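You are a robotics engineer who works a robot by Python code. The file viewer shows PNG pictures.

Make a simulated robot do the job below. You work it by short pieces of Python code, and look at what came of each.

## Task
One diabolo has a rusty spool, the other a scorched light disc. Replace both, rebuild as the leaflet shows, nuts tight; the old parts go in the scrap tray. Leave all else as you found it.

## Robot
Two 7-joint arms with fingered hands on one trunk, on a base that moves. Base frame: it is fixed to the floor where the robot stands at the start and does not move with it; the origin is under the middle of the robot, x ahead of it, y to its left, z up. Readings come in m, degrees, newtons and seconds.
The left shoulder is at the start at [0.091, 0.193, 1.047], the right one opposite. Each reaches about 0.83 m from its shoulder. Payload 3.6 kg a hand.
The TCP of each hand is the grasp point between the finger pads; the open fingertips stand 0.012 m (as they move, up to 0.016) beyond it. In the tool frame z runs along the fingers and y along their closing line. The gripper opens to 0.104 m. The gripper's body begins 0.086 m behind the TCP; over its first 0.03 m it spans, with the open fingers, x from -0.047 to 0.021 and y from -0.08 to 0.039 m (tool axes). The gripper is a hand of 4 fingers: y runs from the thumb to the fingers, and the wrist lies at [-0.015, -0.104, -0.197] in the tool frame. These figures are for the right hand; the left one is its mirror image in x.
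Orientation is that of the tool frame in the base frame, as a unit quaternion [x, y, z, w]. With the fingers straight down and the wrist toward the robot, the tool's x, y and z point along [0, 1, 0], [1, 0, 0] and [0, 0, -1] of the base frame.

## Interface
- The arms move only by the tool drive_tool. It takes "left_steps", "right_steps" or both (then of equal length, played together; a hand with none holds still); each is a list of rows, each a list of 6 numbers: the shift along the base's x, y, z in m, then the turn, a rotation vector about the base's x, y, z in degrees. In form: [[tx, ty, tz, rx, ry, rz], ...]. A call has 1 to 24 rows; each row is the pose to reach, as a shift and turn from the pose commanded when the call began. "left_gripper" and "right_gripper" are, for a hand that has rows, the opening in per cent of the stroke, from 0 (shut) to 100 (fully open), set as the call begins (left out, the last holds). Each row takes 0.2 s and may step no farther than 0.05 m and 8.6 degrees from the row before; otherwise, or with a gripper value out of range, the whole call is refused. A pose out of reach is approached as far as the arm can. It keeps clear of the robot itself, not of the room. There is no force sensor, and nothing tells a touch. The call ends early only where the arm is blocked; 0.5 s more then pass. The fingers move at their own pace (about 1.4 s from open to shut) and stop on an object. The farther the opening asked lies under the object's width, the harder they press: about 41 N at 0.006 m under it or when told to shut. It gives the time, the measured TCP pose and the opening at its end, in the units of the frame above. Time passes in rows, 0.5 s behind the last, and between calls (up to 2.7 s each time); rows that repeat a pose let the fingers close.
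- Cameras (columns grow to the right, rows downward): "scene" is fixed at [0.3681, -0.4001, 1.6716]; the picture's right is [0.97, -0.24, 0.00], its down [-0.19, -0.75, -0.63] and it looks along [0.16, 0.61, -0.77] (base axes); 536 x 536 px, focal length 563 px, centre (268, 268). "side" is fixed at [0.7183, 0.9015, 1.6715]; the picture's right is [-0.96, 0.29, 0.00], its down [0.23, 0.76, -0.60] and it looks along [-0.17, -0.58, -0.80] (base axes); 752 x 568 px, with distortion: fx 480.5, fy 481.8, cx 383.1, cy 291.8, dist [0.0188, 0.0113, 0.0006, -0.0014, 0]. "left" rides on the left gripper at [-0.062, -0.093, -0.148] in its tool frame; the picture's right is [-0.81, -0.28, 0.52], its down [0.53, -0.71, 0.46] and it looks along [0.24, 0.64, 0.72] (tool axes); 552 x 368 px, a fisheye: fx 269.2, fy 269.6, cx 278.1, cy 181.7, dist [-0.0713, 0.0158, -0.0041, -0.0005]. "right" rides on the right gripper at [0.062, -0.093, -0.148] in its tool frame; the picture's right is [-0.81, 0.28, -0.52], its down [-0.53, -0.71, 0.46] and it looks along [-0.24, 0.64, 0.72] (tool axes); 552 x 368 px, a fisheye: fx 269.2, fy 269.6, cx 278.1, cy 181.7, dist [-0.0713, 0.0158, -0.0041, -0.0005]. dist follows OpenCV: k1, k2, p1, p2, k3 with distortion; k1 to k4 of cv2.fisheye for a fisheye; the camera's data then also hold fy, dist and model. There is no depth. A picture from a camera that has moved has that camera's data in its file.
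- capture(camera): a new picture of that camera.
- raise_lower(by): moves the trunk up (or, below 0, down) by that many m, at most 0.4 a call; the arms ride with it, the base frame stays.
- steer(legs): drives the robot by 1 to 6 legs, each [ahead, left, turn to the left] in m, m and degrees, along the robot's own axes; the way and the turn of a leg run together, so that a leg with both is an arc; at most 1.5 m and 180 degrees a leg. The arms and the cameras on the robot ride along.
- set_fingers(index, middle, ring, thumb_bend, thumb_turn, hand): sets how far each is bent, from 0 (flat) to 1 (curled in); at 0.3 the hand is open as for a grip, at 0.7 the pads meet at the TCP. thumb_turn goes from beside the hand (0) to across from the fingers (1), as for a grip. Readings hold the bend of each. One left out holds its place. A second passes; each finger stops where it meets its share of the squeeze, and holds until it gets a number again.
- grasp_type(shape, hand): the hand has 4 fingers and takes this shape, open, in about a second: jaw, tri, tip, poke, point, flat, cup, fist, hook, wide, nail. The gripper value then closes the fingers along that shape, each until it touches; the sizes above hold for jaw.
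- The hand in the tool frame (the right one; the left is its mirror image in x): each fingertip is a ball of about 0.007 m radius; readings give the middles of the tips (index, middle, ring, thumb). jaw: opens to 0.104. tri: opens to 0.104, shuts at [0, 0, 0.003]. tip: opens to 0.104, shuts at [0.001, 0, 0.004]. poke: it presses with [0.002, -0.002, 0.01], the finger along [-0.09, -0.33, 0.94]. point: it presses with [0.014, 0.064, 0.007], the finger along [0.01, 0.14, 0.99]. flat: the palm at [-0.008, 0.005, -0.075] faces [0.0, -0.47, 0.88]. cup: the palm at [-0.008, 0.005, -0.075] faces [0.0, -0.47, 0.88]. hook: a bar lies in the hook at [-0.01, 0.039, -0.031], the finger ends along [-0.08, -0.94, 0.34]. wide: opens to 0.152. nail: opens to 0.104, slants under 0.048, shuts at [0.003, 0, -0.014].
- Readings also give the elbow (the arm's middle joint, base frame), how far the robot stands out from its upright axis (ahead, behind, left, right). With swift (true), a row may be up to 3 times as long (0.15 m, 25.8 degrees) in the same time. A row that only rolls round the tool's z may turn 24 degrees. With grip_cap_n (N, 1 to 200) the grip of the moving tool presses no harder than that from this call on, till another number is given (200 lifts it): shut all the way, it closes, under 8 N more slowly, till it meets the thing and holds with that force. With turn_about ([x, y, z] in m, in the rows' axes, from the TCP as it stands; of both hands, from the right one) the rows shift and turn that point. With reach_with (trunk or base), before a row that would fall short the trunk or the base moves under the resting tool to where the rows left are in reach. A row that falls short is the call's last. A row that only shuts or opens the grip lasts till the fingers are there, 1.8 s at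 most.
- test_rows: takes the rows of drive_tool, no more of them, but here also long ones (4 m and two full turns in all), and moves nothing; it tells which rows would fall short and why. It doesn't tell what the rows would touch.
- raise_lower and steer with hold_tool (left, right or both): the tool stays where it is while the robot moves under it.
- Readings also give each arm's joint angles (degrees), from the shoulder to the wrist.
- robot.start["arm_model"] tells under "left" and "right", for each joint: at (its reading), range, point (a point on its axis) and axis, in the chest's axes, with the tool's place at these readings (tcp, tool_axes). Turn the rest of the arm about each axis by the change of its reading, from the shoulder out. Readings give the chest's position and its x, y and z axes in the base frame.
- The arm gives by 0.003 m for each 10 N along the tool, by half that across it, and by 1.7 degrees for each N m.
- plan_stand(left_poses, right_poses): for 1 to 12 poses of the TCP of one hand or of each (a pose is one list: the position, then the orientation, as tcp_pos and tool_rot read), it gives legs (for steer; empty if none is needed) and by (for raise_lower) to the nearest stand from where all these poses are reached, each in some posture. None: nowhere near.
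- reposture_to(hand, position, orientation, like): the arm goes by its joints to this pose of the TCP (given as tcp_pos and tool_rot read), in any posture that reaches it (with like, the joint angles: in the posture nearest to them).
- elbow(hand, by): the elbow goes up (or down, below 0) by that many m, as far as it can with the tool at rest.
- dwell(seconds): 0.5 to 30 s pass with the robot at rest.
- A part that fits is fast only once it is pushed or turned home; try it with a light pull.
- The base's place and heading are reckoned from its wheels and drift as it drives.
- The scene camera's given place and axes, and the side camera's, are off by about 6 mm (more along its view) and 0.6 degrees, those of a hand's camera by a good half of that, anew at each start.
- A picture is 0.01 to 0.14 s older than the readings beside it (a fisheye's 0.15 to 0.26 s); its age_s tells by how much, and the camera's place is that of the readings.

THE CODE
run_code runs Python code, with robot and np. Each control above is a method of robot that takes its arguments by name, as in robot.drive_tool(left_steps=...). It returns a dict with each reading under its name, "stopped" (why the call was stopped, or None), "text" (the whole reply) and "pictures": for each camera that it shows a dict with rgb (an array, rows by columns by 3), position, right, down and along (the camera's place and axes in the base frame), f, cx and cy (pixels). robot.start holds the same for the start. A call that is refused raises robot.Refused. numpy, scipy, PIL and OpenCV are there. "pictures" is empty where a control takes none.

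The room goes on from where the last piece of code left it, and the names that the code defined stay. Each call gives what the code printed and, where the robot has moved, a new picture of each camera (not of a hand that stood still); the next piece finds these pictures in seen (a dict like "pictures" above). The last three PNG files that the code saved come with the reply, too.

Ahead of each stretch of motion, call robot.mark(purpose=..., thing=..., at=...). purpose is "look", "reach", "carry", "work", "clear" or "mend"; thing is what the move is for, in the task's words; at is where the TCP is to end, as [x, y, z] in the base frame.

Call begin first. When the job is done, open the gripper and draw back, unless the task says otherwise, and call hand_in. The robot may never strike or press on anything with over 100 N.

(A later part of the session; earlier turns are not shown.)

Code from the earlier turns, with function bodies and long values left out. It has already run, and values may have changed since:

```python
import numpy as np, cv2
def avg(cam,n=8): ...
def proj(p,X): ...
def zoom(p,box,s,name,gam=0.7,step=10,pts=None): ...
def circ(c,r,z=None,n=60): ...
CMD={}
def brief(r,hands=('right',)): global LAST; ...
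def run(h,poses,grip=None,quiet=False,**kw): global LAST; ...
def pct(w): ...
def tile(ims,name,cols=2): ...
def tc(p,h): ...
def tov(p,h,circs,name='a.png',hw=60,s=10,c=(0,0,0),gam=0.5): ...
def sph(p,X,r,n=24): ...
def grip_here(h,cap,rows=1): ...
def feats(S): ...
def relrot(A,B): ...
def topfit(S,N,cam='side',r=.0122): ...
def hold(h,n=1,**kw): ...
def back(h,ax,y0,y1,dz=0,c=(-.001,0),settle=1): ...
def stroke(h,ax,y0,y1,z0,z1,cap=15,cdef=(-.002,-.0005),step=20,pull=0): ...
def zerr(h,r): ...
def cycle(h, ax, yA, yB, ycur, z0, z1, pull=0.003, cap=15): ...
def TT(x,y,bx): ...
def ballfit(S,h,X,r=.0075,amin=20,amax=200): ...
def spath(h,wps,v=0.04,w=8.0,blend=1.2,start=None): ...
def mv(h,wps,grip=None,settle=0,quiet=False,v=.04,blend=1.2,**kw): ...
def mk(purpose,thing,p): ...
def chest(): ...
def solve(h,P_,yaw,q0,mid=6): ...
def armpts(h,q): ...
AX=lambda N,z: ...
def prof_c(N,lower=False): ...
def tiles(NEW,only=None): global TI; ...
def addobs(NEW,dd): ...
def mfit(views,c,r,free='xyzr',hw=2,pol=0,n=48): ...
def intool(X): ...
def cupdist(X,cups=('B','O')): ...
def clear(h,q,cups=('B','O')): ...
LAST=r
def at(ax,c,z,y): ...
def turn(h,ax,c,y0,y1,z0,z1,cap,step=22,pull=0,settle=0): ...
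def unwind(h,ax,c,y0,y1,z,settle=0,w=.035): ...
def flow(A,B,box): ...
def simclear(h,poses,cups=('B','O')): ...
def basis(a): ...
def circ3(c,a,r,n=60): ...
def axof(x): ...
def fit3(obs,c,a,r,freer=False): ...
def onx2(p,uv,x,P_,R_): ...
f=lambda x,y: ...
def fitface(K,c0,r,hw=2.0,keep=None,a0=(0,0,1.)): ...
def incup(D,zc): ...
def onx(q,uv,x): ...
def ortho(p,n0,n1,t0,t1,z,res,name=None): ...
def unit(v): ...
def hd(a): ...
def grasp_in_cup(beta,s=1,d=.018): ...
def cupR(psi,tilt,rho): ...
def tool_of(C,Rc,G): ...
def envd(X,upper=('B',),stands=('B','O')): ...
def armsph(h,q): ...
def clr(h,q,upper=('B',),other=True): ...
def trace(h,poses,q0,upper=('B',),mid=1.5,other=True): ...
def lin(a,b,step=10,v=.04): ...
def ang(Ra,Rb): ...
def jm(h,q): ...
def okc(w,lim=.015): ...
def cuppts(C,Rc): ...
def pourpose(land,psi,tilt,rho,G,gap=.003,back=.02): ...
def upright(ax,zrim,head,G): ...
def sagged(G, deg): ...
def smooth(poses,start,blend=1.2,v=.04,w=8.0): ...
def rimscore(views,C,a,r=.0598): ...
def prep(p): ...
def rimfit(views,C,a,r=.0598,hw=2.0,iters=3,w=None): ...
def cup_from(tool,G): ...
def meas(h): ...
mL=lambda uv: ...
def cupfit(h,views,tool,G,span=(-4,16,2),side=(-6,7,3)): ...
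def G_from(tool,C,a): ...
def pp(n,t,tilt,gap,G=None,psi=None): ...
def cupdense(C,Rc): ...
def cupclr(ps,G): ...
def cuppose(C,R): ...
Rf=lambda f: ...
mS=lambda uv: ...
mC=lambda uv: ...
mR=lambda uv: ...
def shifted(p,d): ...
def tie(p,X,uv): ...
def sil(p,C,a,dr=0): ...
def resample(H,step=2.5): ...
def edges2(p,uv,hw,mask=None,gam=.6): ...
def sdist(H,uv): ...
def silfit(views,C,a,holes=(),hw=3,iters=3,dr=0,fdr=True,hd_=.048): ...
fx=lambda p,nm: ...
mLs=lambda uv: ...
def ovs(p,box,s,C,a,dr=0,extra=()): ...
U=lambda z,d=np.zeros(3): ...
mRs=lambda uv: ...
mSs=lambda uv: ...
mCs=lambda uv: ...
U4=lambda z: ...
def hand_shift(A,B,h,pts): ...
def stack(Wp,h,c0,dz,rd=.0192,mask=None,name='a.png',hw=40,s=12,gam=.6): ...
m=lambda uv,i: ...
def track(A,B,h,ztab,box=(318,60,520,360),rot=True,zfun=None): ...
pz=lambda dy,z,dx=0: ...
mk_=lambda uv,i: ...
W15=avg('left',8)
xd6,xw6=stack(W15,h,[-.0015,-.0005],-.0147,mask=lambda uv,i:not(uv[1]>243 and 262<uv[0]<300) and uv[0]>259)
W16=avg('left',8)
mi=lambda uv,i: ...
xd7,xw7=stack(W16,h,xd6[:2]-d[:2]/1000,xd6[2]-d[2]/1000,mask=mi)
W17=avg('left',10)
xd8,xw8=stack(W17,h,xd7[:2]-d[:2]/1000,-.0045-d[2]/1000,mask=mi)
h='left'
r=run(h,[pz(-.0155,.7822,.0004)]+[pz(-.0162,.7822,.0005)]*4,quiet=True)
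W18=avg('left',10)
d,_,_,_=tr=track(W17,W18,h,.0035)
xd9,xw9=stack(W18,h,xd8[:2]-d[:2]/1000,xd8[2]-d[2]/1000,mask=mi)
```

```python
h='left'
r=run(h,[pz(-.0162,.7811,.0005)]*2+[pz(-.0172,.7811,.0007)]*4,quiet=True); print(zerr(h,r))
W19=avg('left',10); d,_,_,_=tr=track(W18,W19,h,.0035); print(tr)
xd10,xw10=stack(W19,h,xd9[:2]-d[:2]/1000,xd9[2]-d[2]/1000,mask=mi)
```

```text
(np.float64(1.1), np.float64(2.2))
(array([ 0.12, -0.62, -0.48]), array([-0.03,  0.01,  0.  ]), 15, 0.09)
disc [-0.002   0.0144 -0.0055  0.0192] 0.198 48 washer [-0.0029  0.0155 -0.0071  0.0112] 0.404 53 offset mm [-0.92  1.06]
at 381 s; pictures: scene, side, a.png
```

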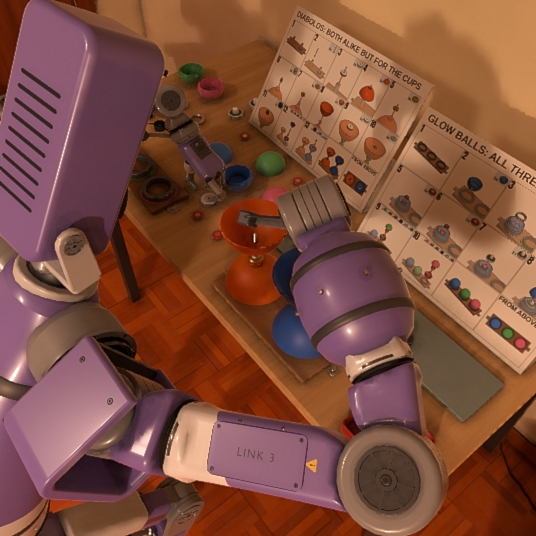

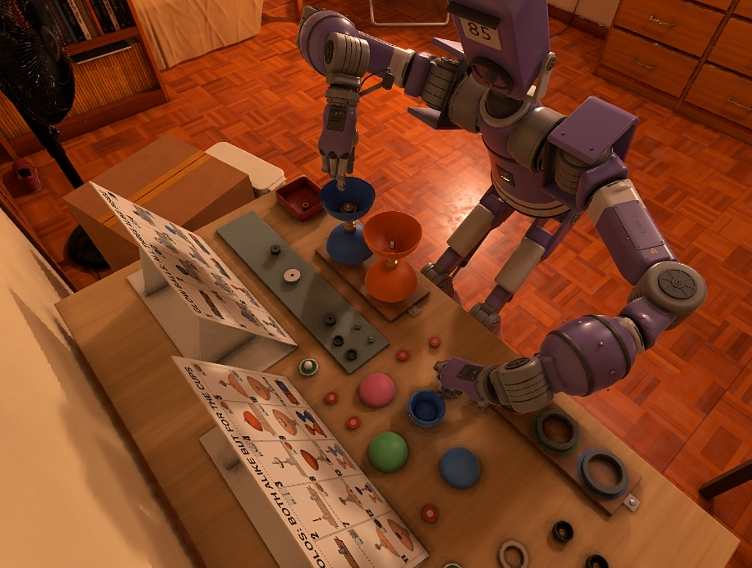

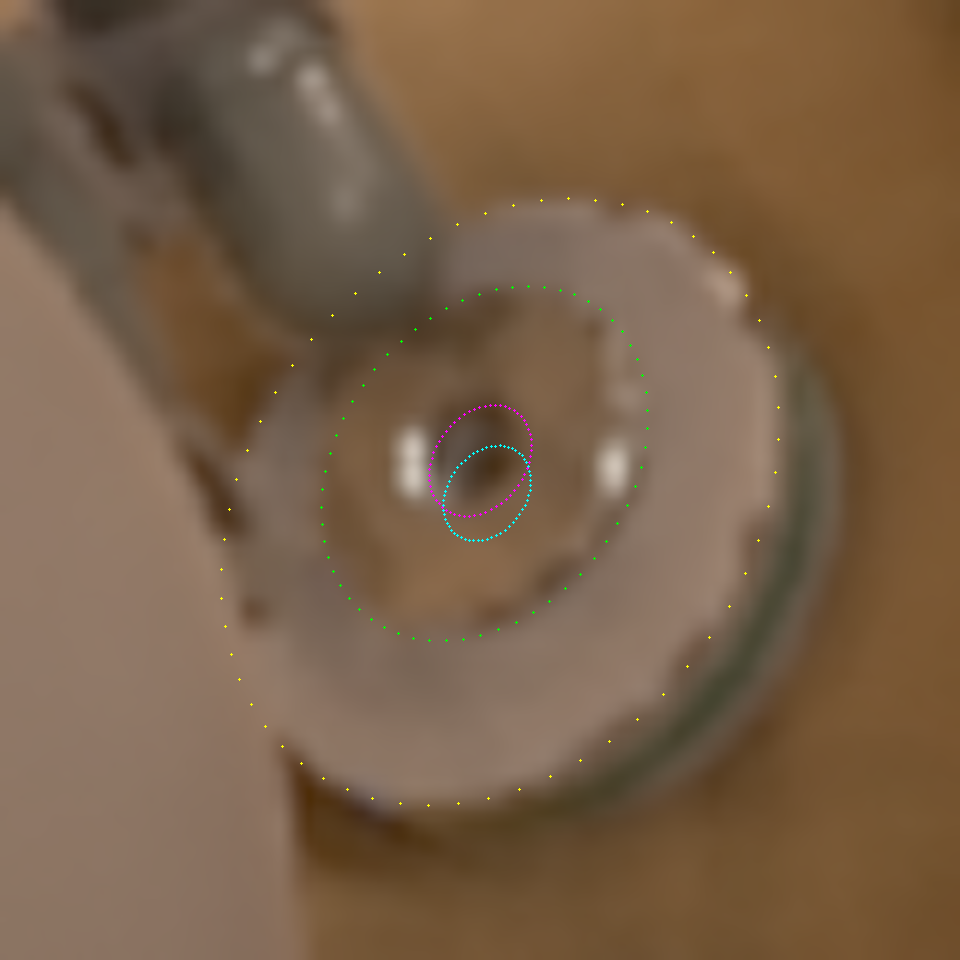

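```python
h='left'
r=run(h,[pz(-.015,.7835,.0005),pz(-.0105,.7835,.0005),pz(-.010,.7808,.0005),pz(-.010,.7805,.0005),pz(-.012,.7805,.0005)]+[pz(-.0138,.7805,.0005)]*4,quiet=True); print(zerr(h,r))
W20=avg('left',10); d,_,_,_=tr=track(W18,W20,h,.0035); print(tr)
xd11,xw11=stack(W20,h,xd9[:2]-d[:2]/1000,xd9[2]-d[2]/1000,mask=mi)
```

```text
(np.float64(0.1), np.float64(-0.8))
(array([0.35, 1.25, 1.53]), array([-0.01, -0.03, -0.05]), 15, 0.1)
disc [-0.0025  0.0074 -0.0076  0.0192] 0.259 46 washer [-0.0026  0.0086 -0.0092  0.0112] 0.368 60 offset mm [-0.15  1.15]
at 383 s; pictures: scene, side, a.png
```

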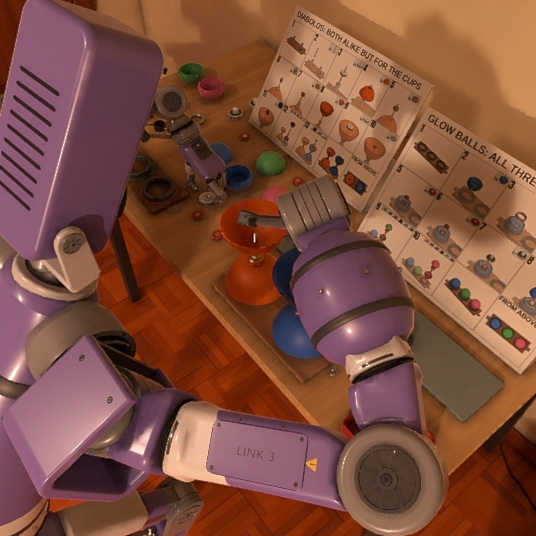

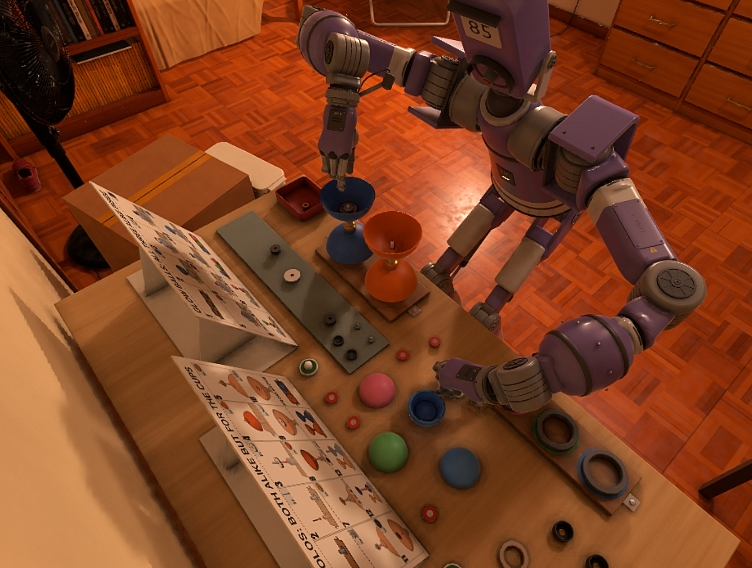

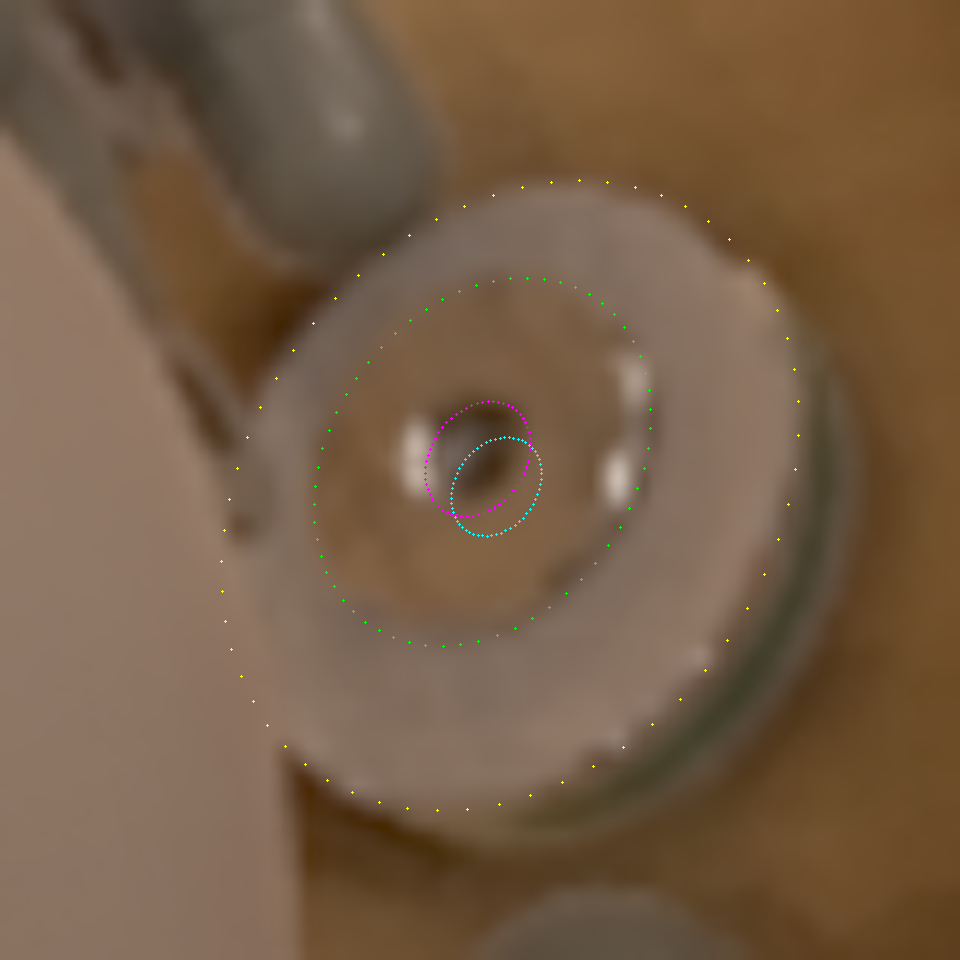

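```python
h='left'
r=run(h,[pz(-.013,.7835,.0003),pz(-.0135,.7845,.0003),pz(-.018,.784,.0002),pz(-.0188,.7818,.0002),pz(-.0205,.7818,.0002)]+[pz(-.0219,.7818,.0002)]*4,quiet=True); print(zerr(h,r))
W21=avg('left',10); d,_,_,_=tr=track(W20,W21,h,.002); print(tr)
xd12,xw12=stack(W21,h,xd11[:2]-d[:2]/1000,xd11[2]-d[2]/1000,mask=mi)
```

```text
(np.float64(-0.1), np.float64(-0.2))
(array([-0.35, -7.32, -1.59]), array([ 0.02, -0.01,  0.01]), 15, 0.19)
disc [-0.0013  0.0118 -0.006   0.0192] 0.167 38 washer [-0.0016  0.0134 -0.0076  0.0112] 0.225 55 offset mm [-0.33  1.66]
at 385 s; pictures: scene, left, side, a.png
```

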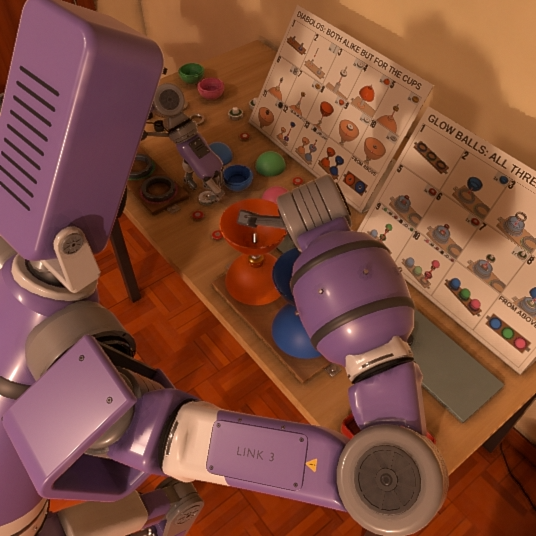

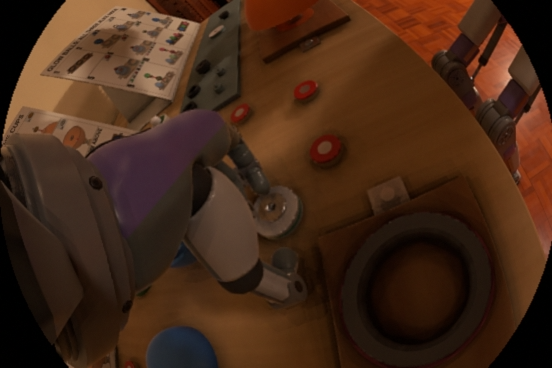

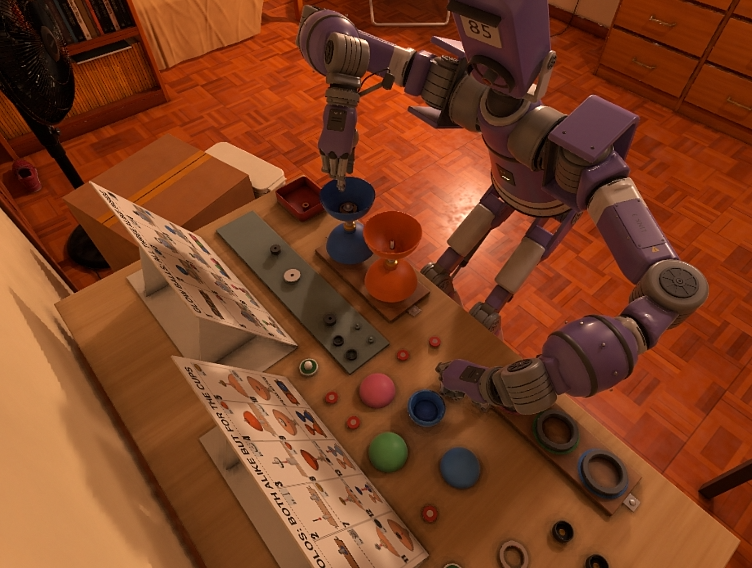

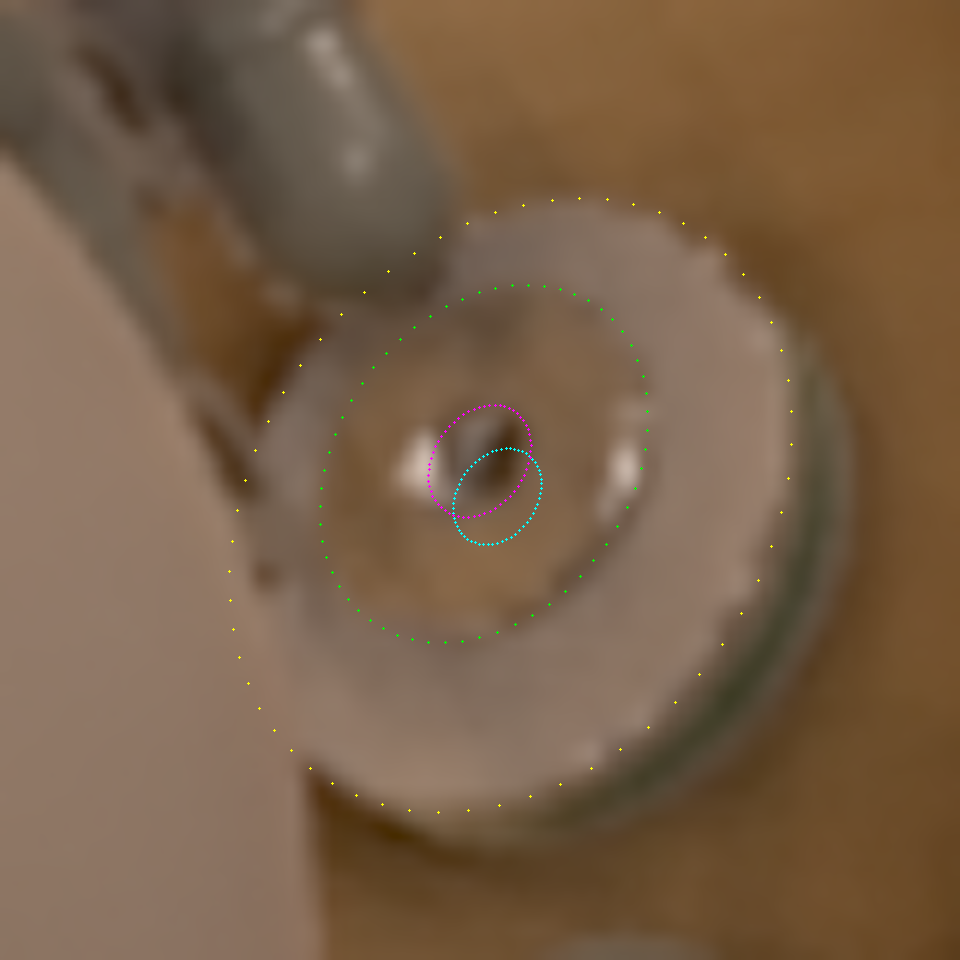

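```python
import inspect
from PIL import Image
Pq={c:avg(c,6) for c in ['scene','side','left','right']}
Image.fromarray(np.clip(Pq['scene']['rgb'],0,255).astype(np.uint8)).resize((1072,1072),Image.BICUBIC).save('a.png')
Image.fromarray(np.clip(Pq['left']['rgb'],0,255).astype(np.uint8)).resize((1104,736),Image.BICUBIC).save('b.png')
Image.fromarray(np.clip(Pq['right']['rgb'],0,255).astype(np.uint8)).resize((1104,736),Image.BICUBIC).save('c.png')
```

```text
at 385 s; pictures: a.png, b.png, c.png
```

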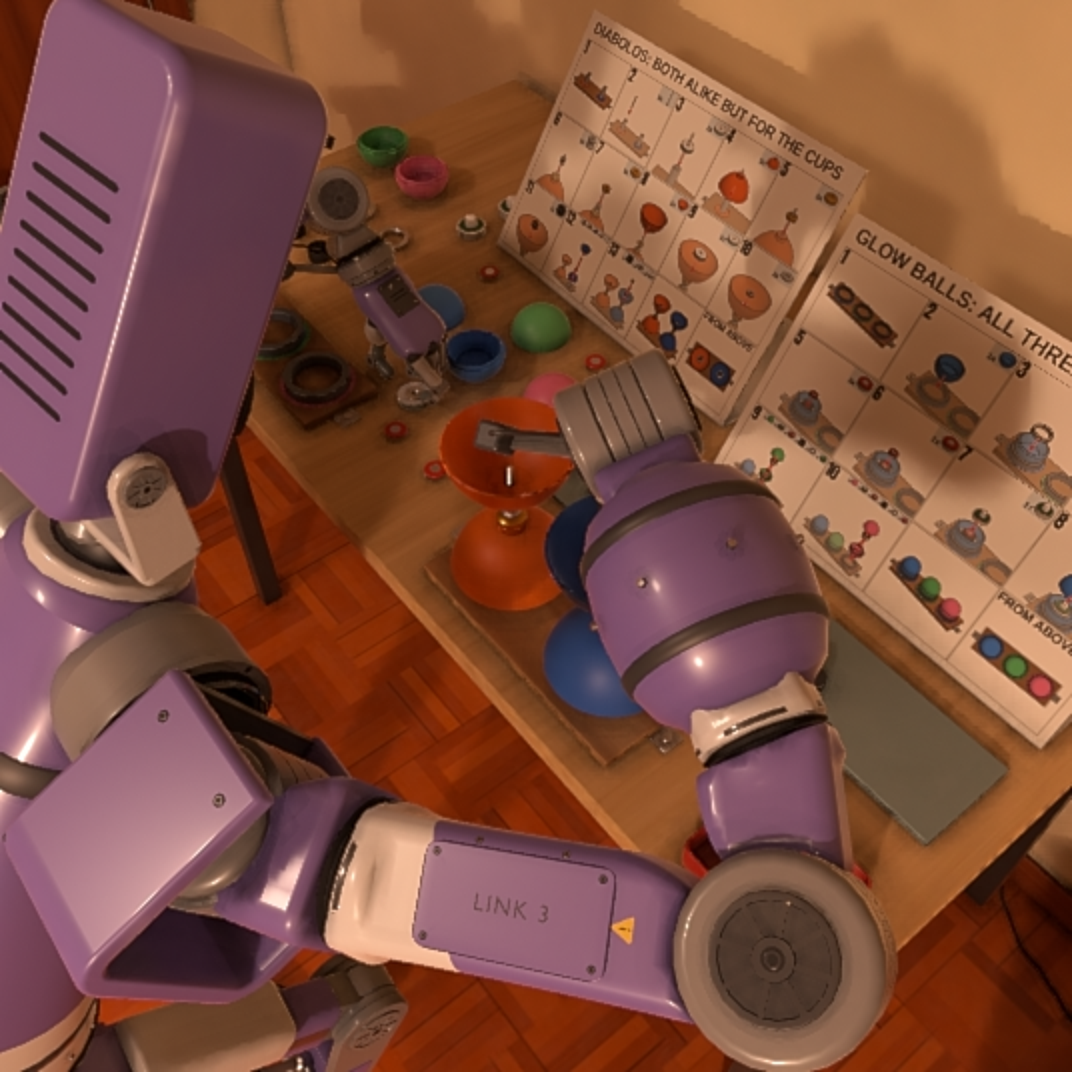

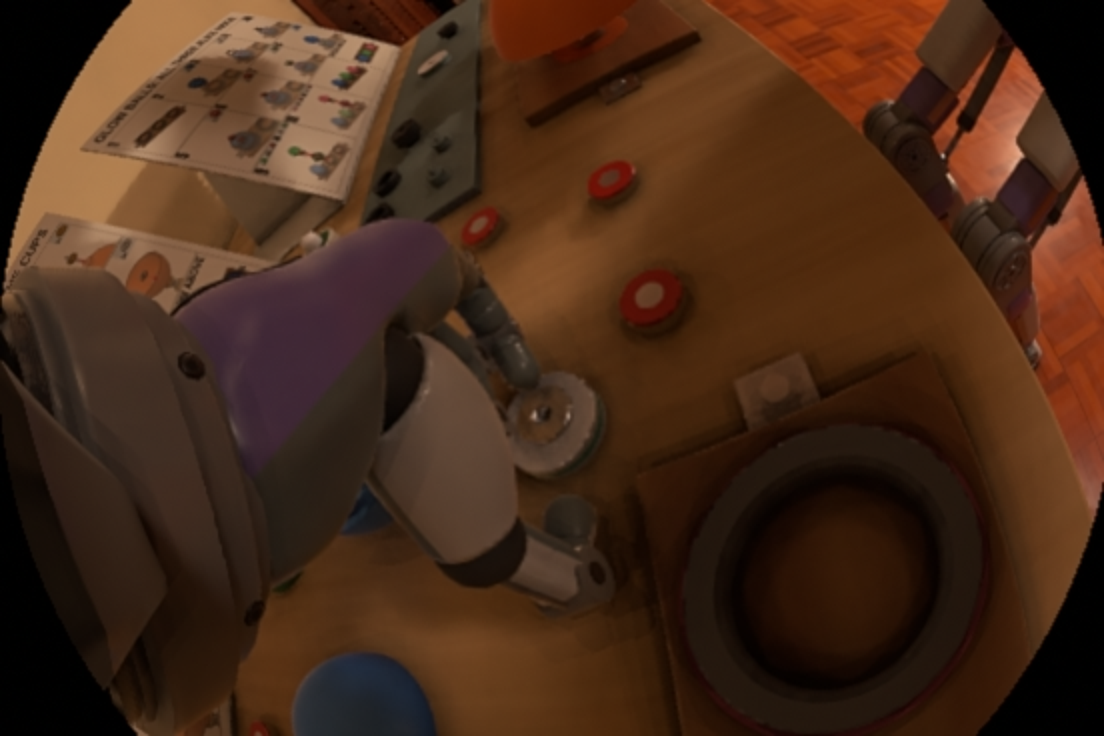

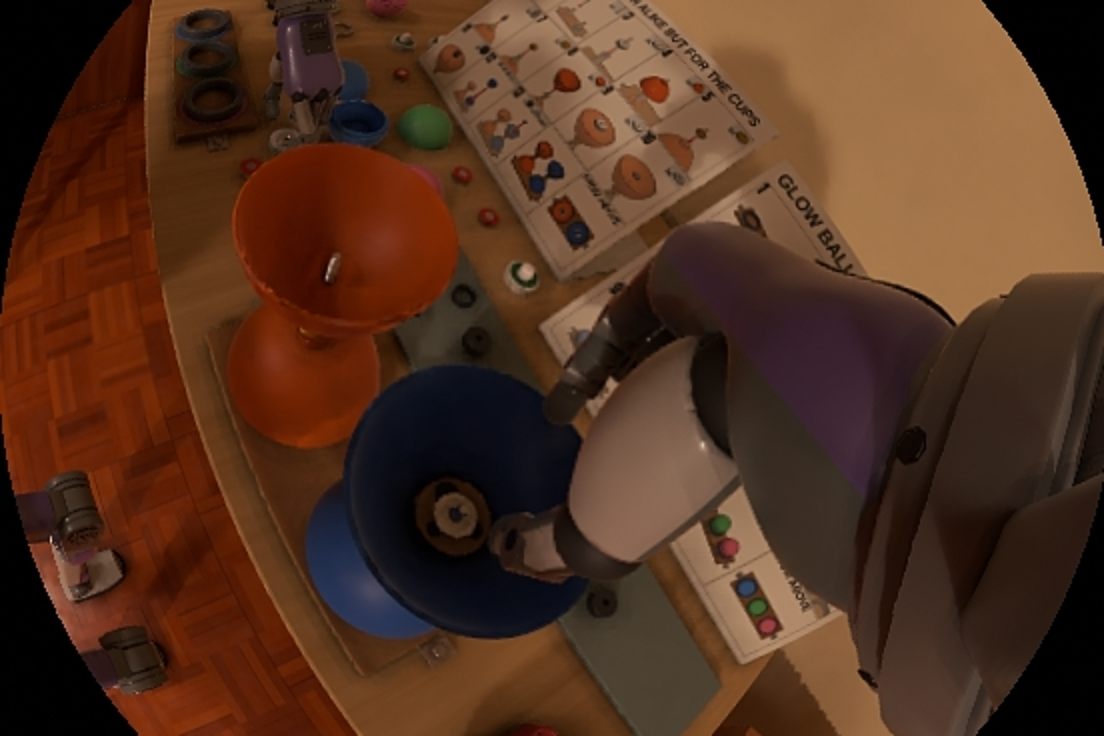

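```python
brief(LAST,('left','right'))
xd,xw=stack(Pq['left'],'left',(-0.0013,0.0118),-0.006,mask=mi,name='a.png')
z=zoom(Pq['scene'],(240,0,440,220),5,'b.png',gam=.8,step=0)
```

```text
t=384.5 stopped=None
 left: T=[0.6394 0.309  0.7817] yaw=-79.7 err(mm,T)=[ 0.2 -1.  -0.1] roterr=[-0.1   0.13  0.31] w=0.0447 q=[108.3, 67.4, -82.1, 84.1, 120.0, -67.6, -72.3] elbow=[0.3562 0.4733 1.0203]
   tips=[[-0.0005, 0.0303, -0.0133], [0.0094, -0.0032, -0.048], [0.0252, -0.007, -0.0564], [-0.0007, -0.0307, -0.0144]] bend=[0.61, 0.93, 0.95, 0.4, 1.0]
 right: T=[ 0.5662 -0.1225  1.0186] yaw=35.0 err(mm,T)=[ 0.1 -1.4 -1.4] roterr=[0.   0.   0.02] w=0.0405 q=[148.5, 59.8, -83.5, 126.8, 94.9, -73.5, 36.2] elbow=[ 0.3756 -0.4484  1.1363]
   tips=[[-0.0002, 0.028, 0.0036], [-0.0099, -0.0032, -0.0474], [-0.0251, -0.0069, -0.0548], [0.0, -0.0286, 0.0024]] bend=[0.54, 0.93, 0.95, 0.55, 1.0]
disc [-0.0012  0.0116 -0.006   0.0192] 0.222 46 washer [-0.0016  0.0134 -0.0076  0.0112] 0.359 57 offset mm [-0.45  1.73]
at 385 s; pictures: a.png, b.png
```

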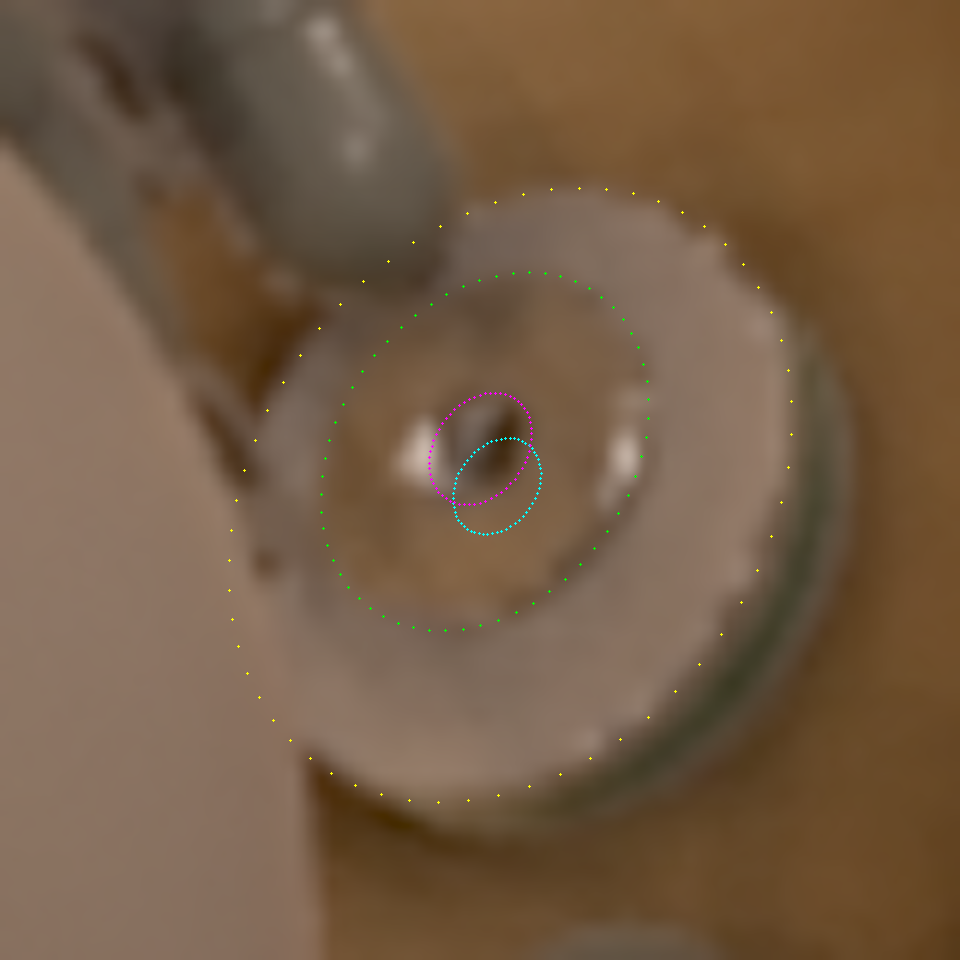

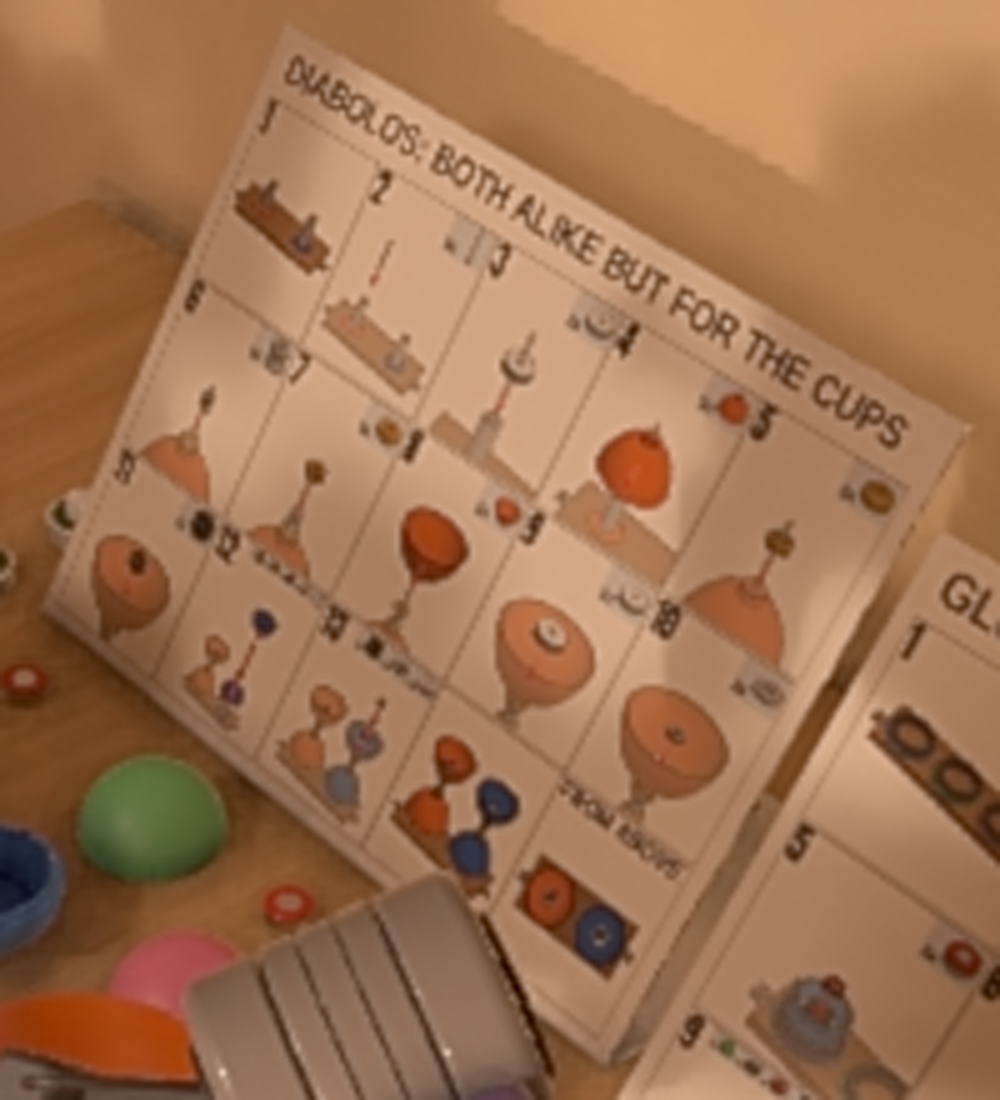

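```python
print(zerr('left',LAST))
p1=pz(-.0219,.7827,.0002)
mk('mend','washer',p1[0])
run('left',[p1,p1],quiet=True)
r=run('left',[p1]*3,grip=pct(.0385),grip_cap_n=5)
print(zerr('left',r))
W22=avg('left',8)
print(track(Pq['left'],W22,'left',0.003))
xd,xw=stack(W22,'left',(-0.0013,0.0112),-0.0053,mask=mi,name='a.png')
```

```text
(np.float64(-0.1), np.float64(-0.2))
t=386.2 stopped=None
 left: T=[0.6373 0.3107 0.783 ] yaw=-79.7 err(mm,T)=[-1.9  0.7  0.3] roterr=[0.03 0.23 0.31] w=0.0383 q=[108.3, 67.6, -82.1, 84.3, 119.9, -67.6, -72.2] elbow=[0.3541 0.473  1.0212]
   tips=[[-0.0018, 0.0261, -0.0141], [0.0093, -0.0035, -0.0473], [0.0252, -0.007, -0.0564], [-0.0023, -0.0266, -0.015]] bend=[0.66, 0.93, 0.95, 0.44, 1.0]
(np.float64(0.3), np.float64(-1.0))
(array([-0.84, -0.66,  0.45]), array([-0.01,  0.  , -0.06]), 17, 0.15)
disc [-0.0009  0.0119 -0.0053  0.0192] 0.189 43 washer [-0.0014  0.0112 -0.0069  0.0112] 0.378 55 offset mm [-0.5  -0.63]
at 386 s; pictures: scene, left, side, a.png
```

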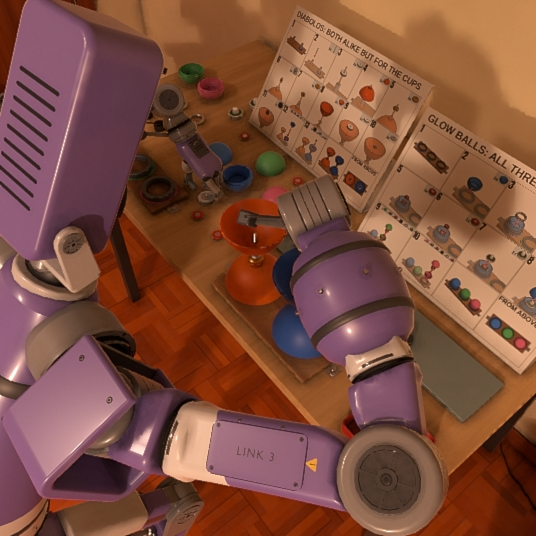

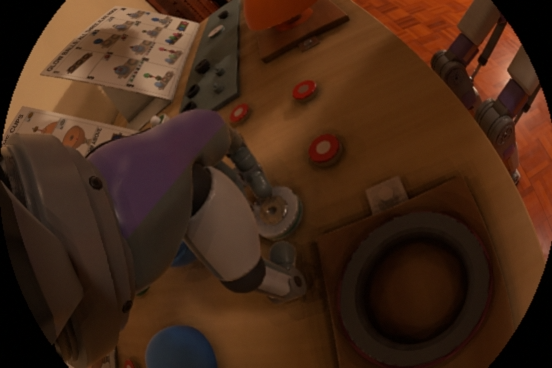

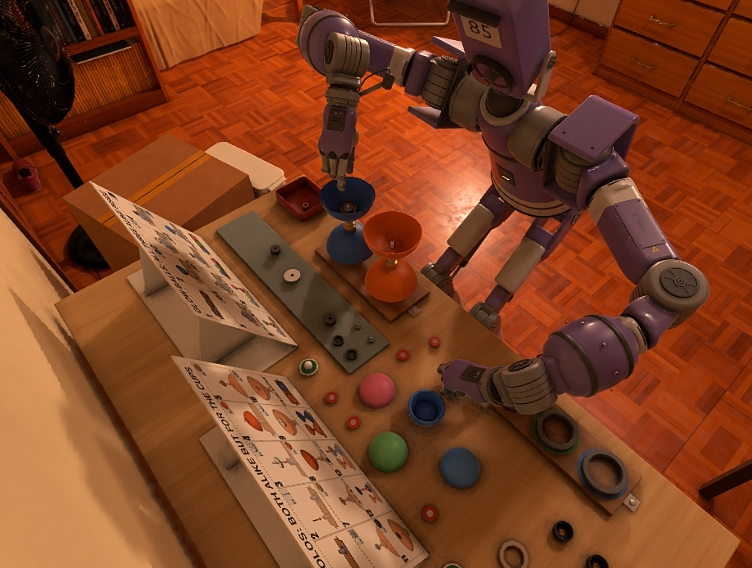

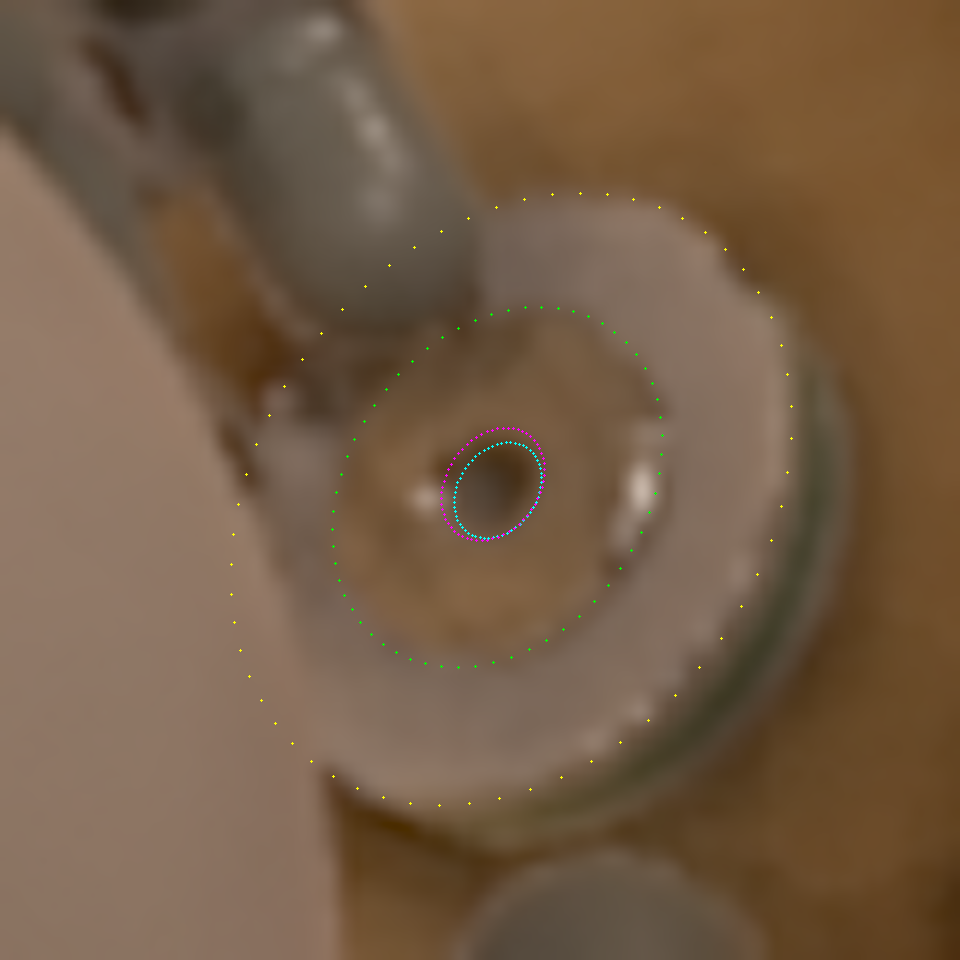

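```python
pa=pz(-.0219+.0115,.7827,.0002+.0005); pb=pz(-.0219+.0115,.7728,.0002+.0005)
mk('reach','light disc',pb[0])
ps=[pz(-.0219+.003,.7827,.0003),pz(-.0219+.008,.7827,.0006),pa]+[pz(-.0104,z,.0007) for z in (.780,.7765,.774,.7728)]+[pb]*2
r=run('left',ps,grip=pct(.046))
print(zerr('left',r))
W23=avg('left',8)
xd,xw=stack(W23,'left',(-0.0016,0.0),-0.0152,mask=mi,name='a.png',hw=50,s=10)
```

```text
t=388.1 stopped=None
 left: T=[0.6419 0.2988 0.7736] yaw=-79.7 err(mm,T)=[0.2 0.1 0.8] roterr=[0.03 0.23 0.31] w=0.0456 q=[107.2, 66.3, -81.9, 84.6, 119.0, -66.0, -71.2] elbow=[0.358  0.4648 1.0185]
   tips=[[-0.0012, 0.0303, -0.0142], [0.0093, -0.0035, -0.0473], [0.0253, -0.0069, -0.0546], [-0.0013, -0.0309, -0.0148]] bend=[0.61, 0.93, 0.95, 0.4, 1.0]
(np.float64(0.8), np.float64(0.6))
disc [-0.0016 -0.0006 -0.0152  0.0192] 0.251 40 washer [-0.0027 -0.0021 -0.0168  0.0112] 0.297 65 offset mm [-1.17 -1.48]
at 388 s; pictures: scene, left, side, a.png
```

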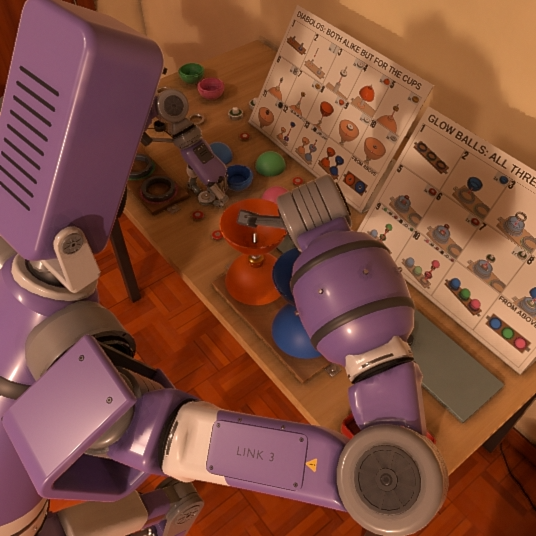

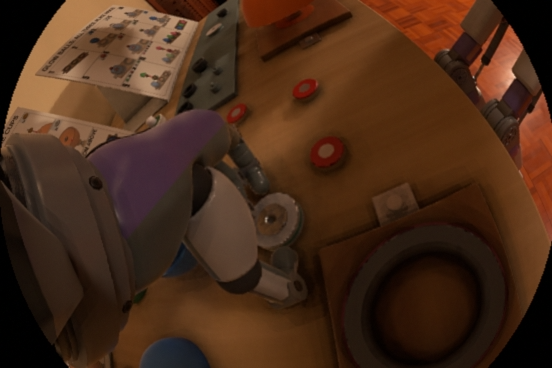

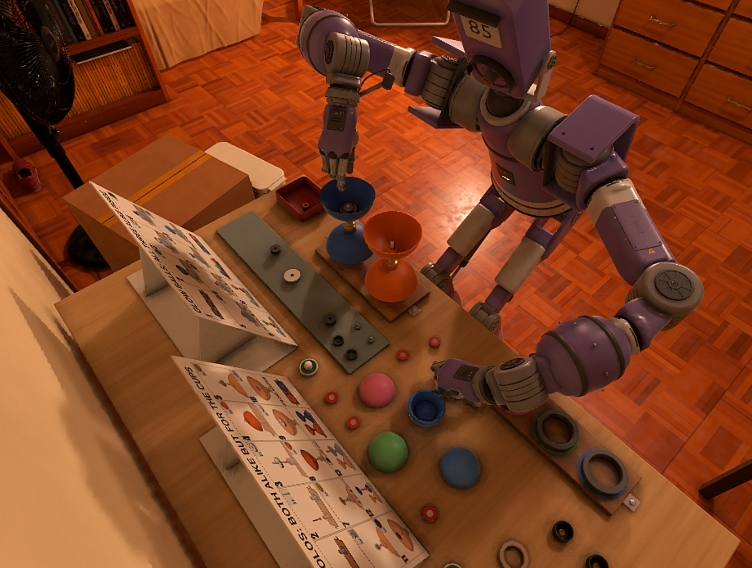

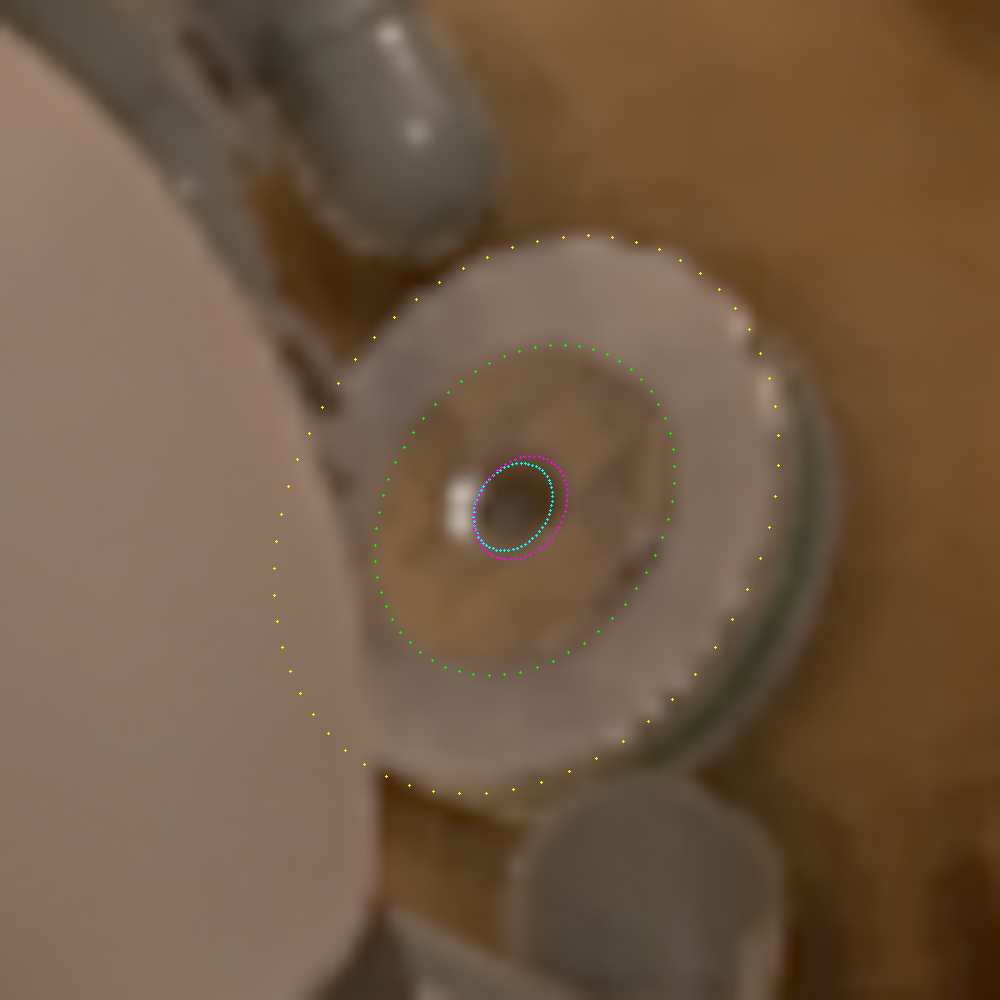

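```python
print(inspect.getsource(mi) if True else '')
def rect(Pp,h,c,z,hw=.025,res=.0001,gam=.7):
    q=tc(Pp,h); g=np.arange(-hw,hw,res); xx,yy=np.meshgrid(g,g)
    X=np.c_[c[0]-xx.ravel(),c[1]-yy.ravel(),np.full(xx.size,z)]
    uv=proj(q,X).reshape(*xx.shape,2).astype(np.float32)
    im=cv2.remap(Pp['f32'].astype(np.float32),uv[...,0],uv[...,1],cv2.INTER_CUBIC)
    return im
def show(im,circs=(),hw=.025,res=.0001,lo=40,hi=160):
    o=np.ascontiguousarray((255*np.clip((im-lo)/(hi-lo),0,1)).astype(np.uint8)); n=o.shape[0]//2
    for r in circs:
        for a in np.arange(0,360,10): cv2.circle(o,(int(round(n+r/res*np.cos(np.radians(a)))),int(round(n+r/res*np.sin(np.radians(a))))),1,(0,255,0),-1)
    return o
A=rect(W22,'left',(-.0009,.0119),-.0053); B=rect(W23,'left',(-.0016,-.0006),-.0152)
A2=rect(W22,'left',(-.0009,.0119),-.0069); B2=rect(W23,'left',(-.0016,-.0006),-.0168)
tile([show(A,[.0192]),show(B,[.0192]),show(A2,[.0112,.0033]),show(B2,[.0112,.0033])],'a.png')
print(track(W22,W23,'left',0.0037))
```

```text
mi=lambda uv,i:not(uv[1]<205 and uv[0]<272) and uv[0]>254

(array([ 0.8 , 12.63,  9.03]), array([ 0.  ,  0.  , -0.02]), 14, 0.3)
at 388 s; pictures: a.png
```

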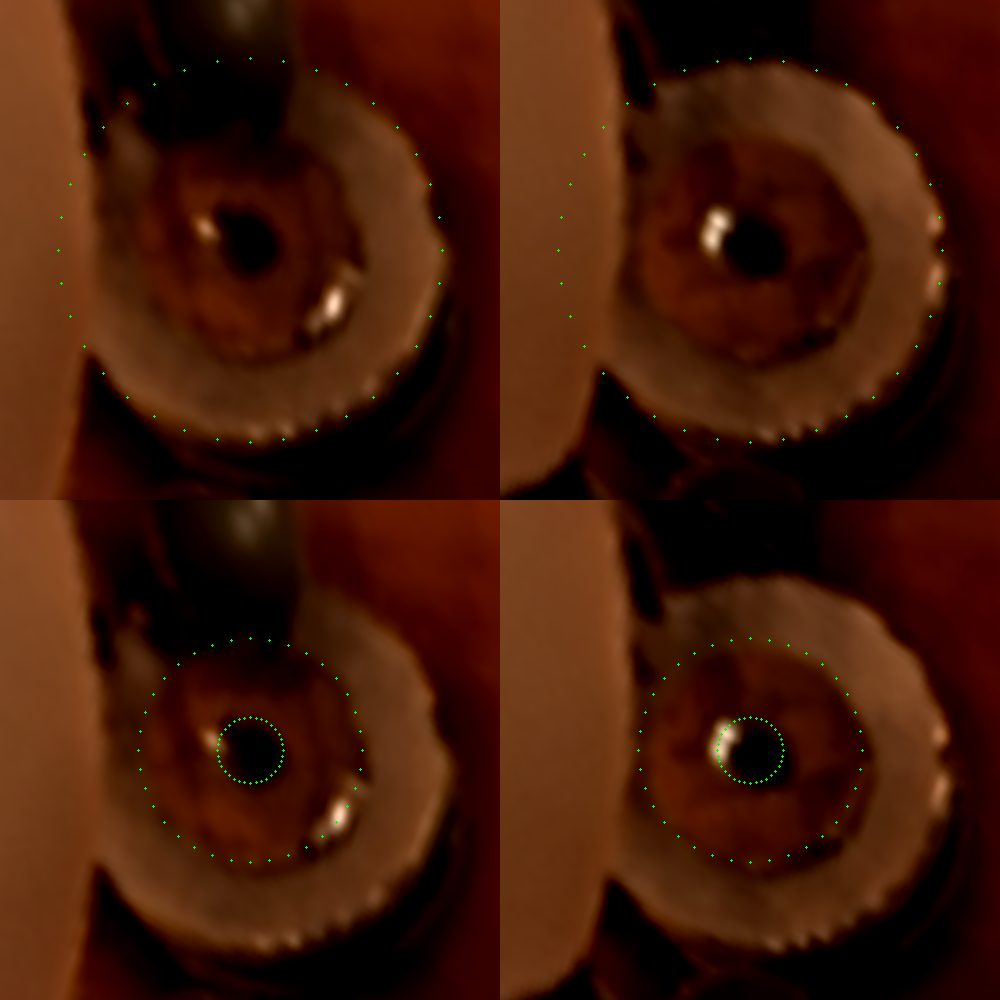

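```python
pb=(CMD['left'][0].copy(),CMD['left'][1].copy())
mk('reach','light disc',pb[0])
r=run('left',[pb],grip=0,grip_cap_n=5)
W24=avg('left',6)
up=lambda p,d:(p[0]+[0,0,d],p[1])
mk('carry','light disc',up(pb,.02)[0])
r=run('left',[up(pb,d) for d in (.001,.003,.007,.012,.017,.02,.02,.02)])
W25=avg('left',8)
a=tov(W24,'left',[circ(np.array([-.0016,-.0006,-.0152]),.0192)],name=None,hw=50,s=6,c=(0,0,-.015),gam=.6)
b=tov(W25,'left',[circ(np.array([-.0016,-.0006,-.0152]),.0192)],name=None,hw=50,s=6,c=(0,0,-.015),gam=.6)
tile([a,b],'a.png')
```

```text
t=388.8 stopped=None
 left: T=[0.6419 0.2985 0.7736] yaw=-79.7 err(mm,T)=[ 0.3 -0.3  0.8] roterr=[0.03 0.23 0.31] w=0.035 q=[107.2, 66.2, -81.9, 84.6, 119.0, -66.0, -71.3] elbow=[0.358  0.4648 1.0185]
   tips=[[-0.0019, 0.024, -0.014], [0.0093, -0.0035, -0.0473], [0.0253, -0.0069, -0.0546], [-0.0013, -0.0263, -0.0134]] bend=[0.69, 0.93, 0.95, 0.44, 1.0]
t=390.6 stopped=None
 left: T=[0.642  0.2985 0.7926] yaw=-79.7 err(mm,T)=[ 0.4 -0.2 -0.2] roterr=[0.03 0.23 0.31] w=0.0329 q=[108.8, 66.9, -80.8, 85.9, 118.7, -68.1, -69.1] elbow=[0.3579 0.4685 1.0236]
   tips=[[-0.0024, 0.0234, -0.0135], [0.0095, -0.0032, -0.057], [0.0251, -0.005, -0.0637], [-0.0029, -0.0253, -0.0153]] bend=[0.7, 0.99, 1.0, 0.49, 1.0]
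at 391 s; pictures: scene, left, side, a.png
```

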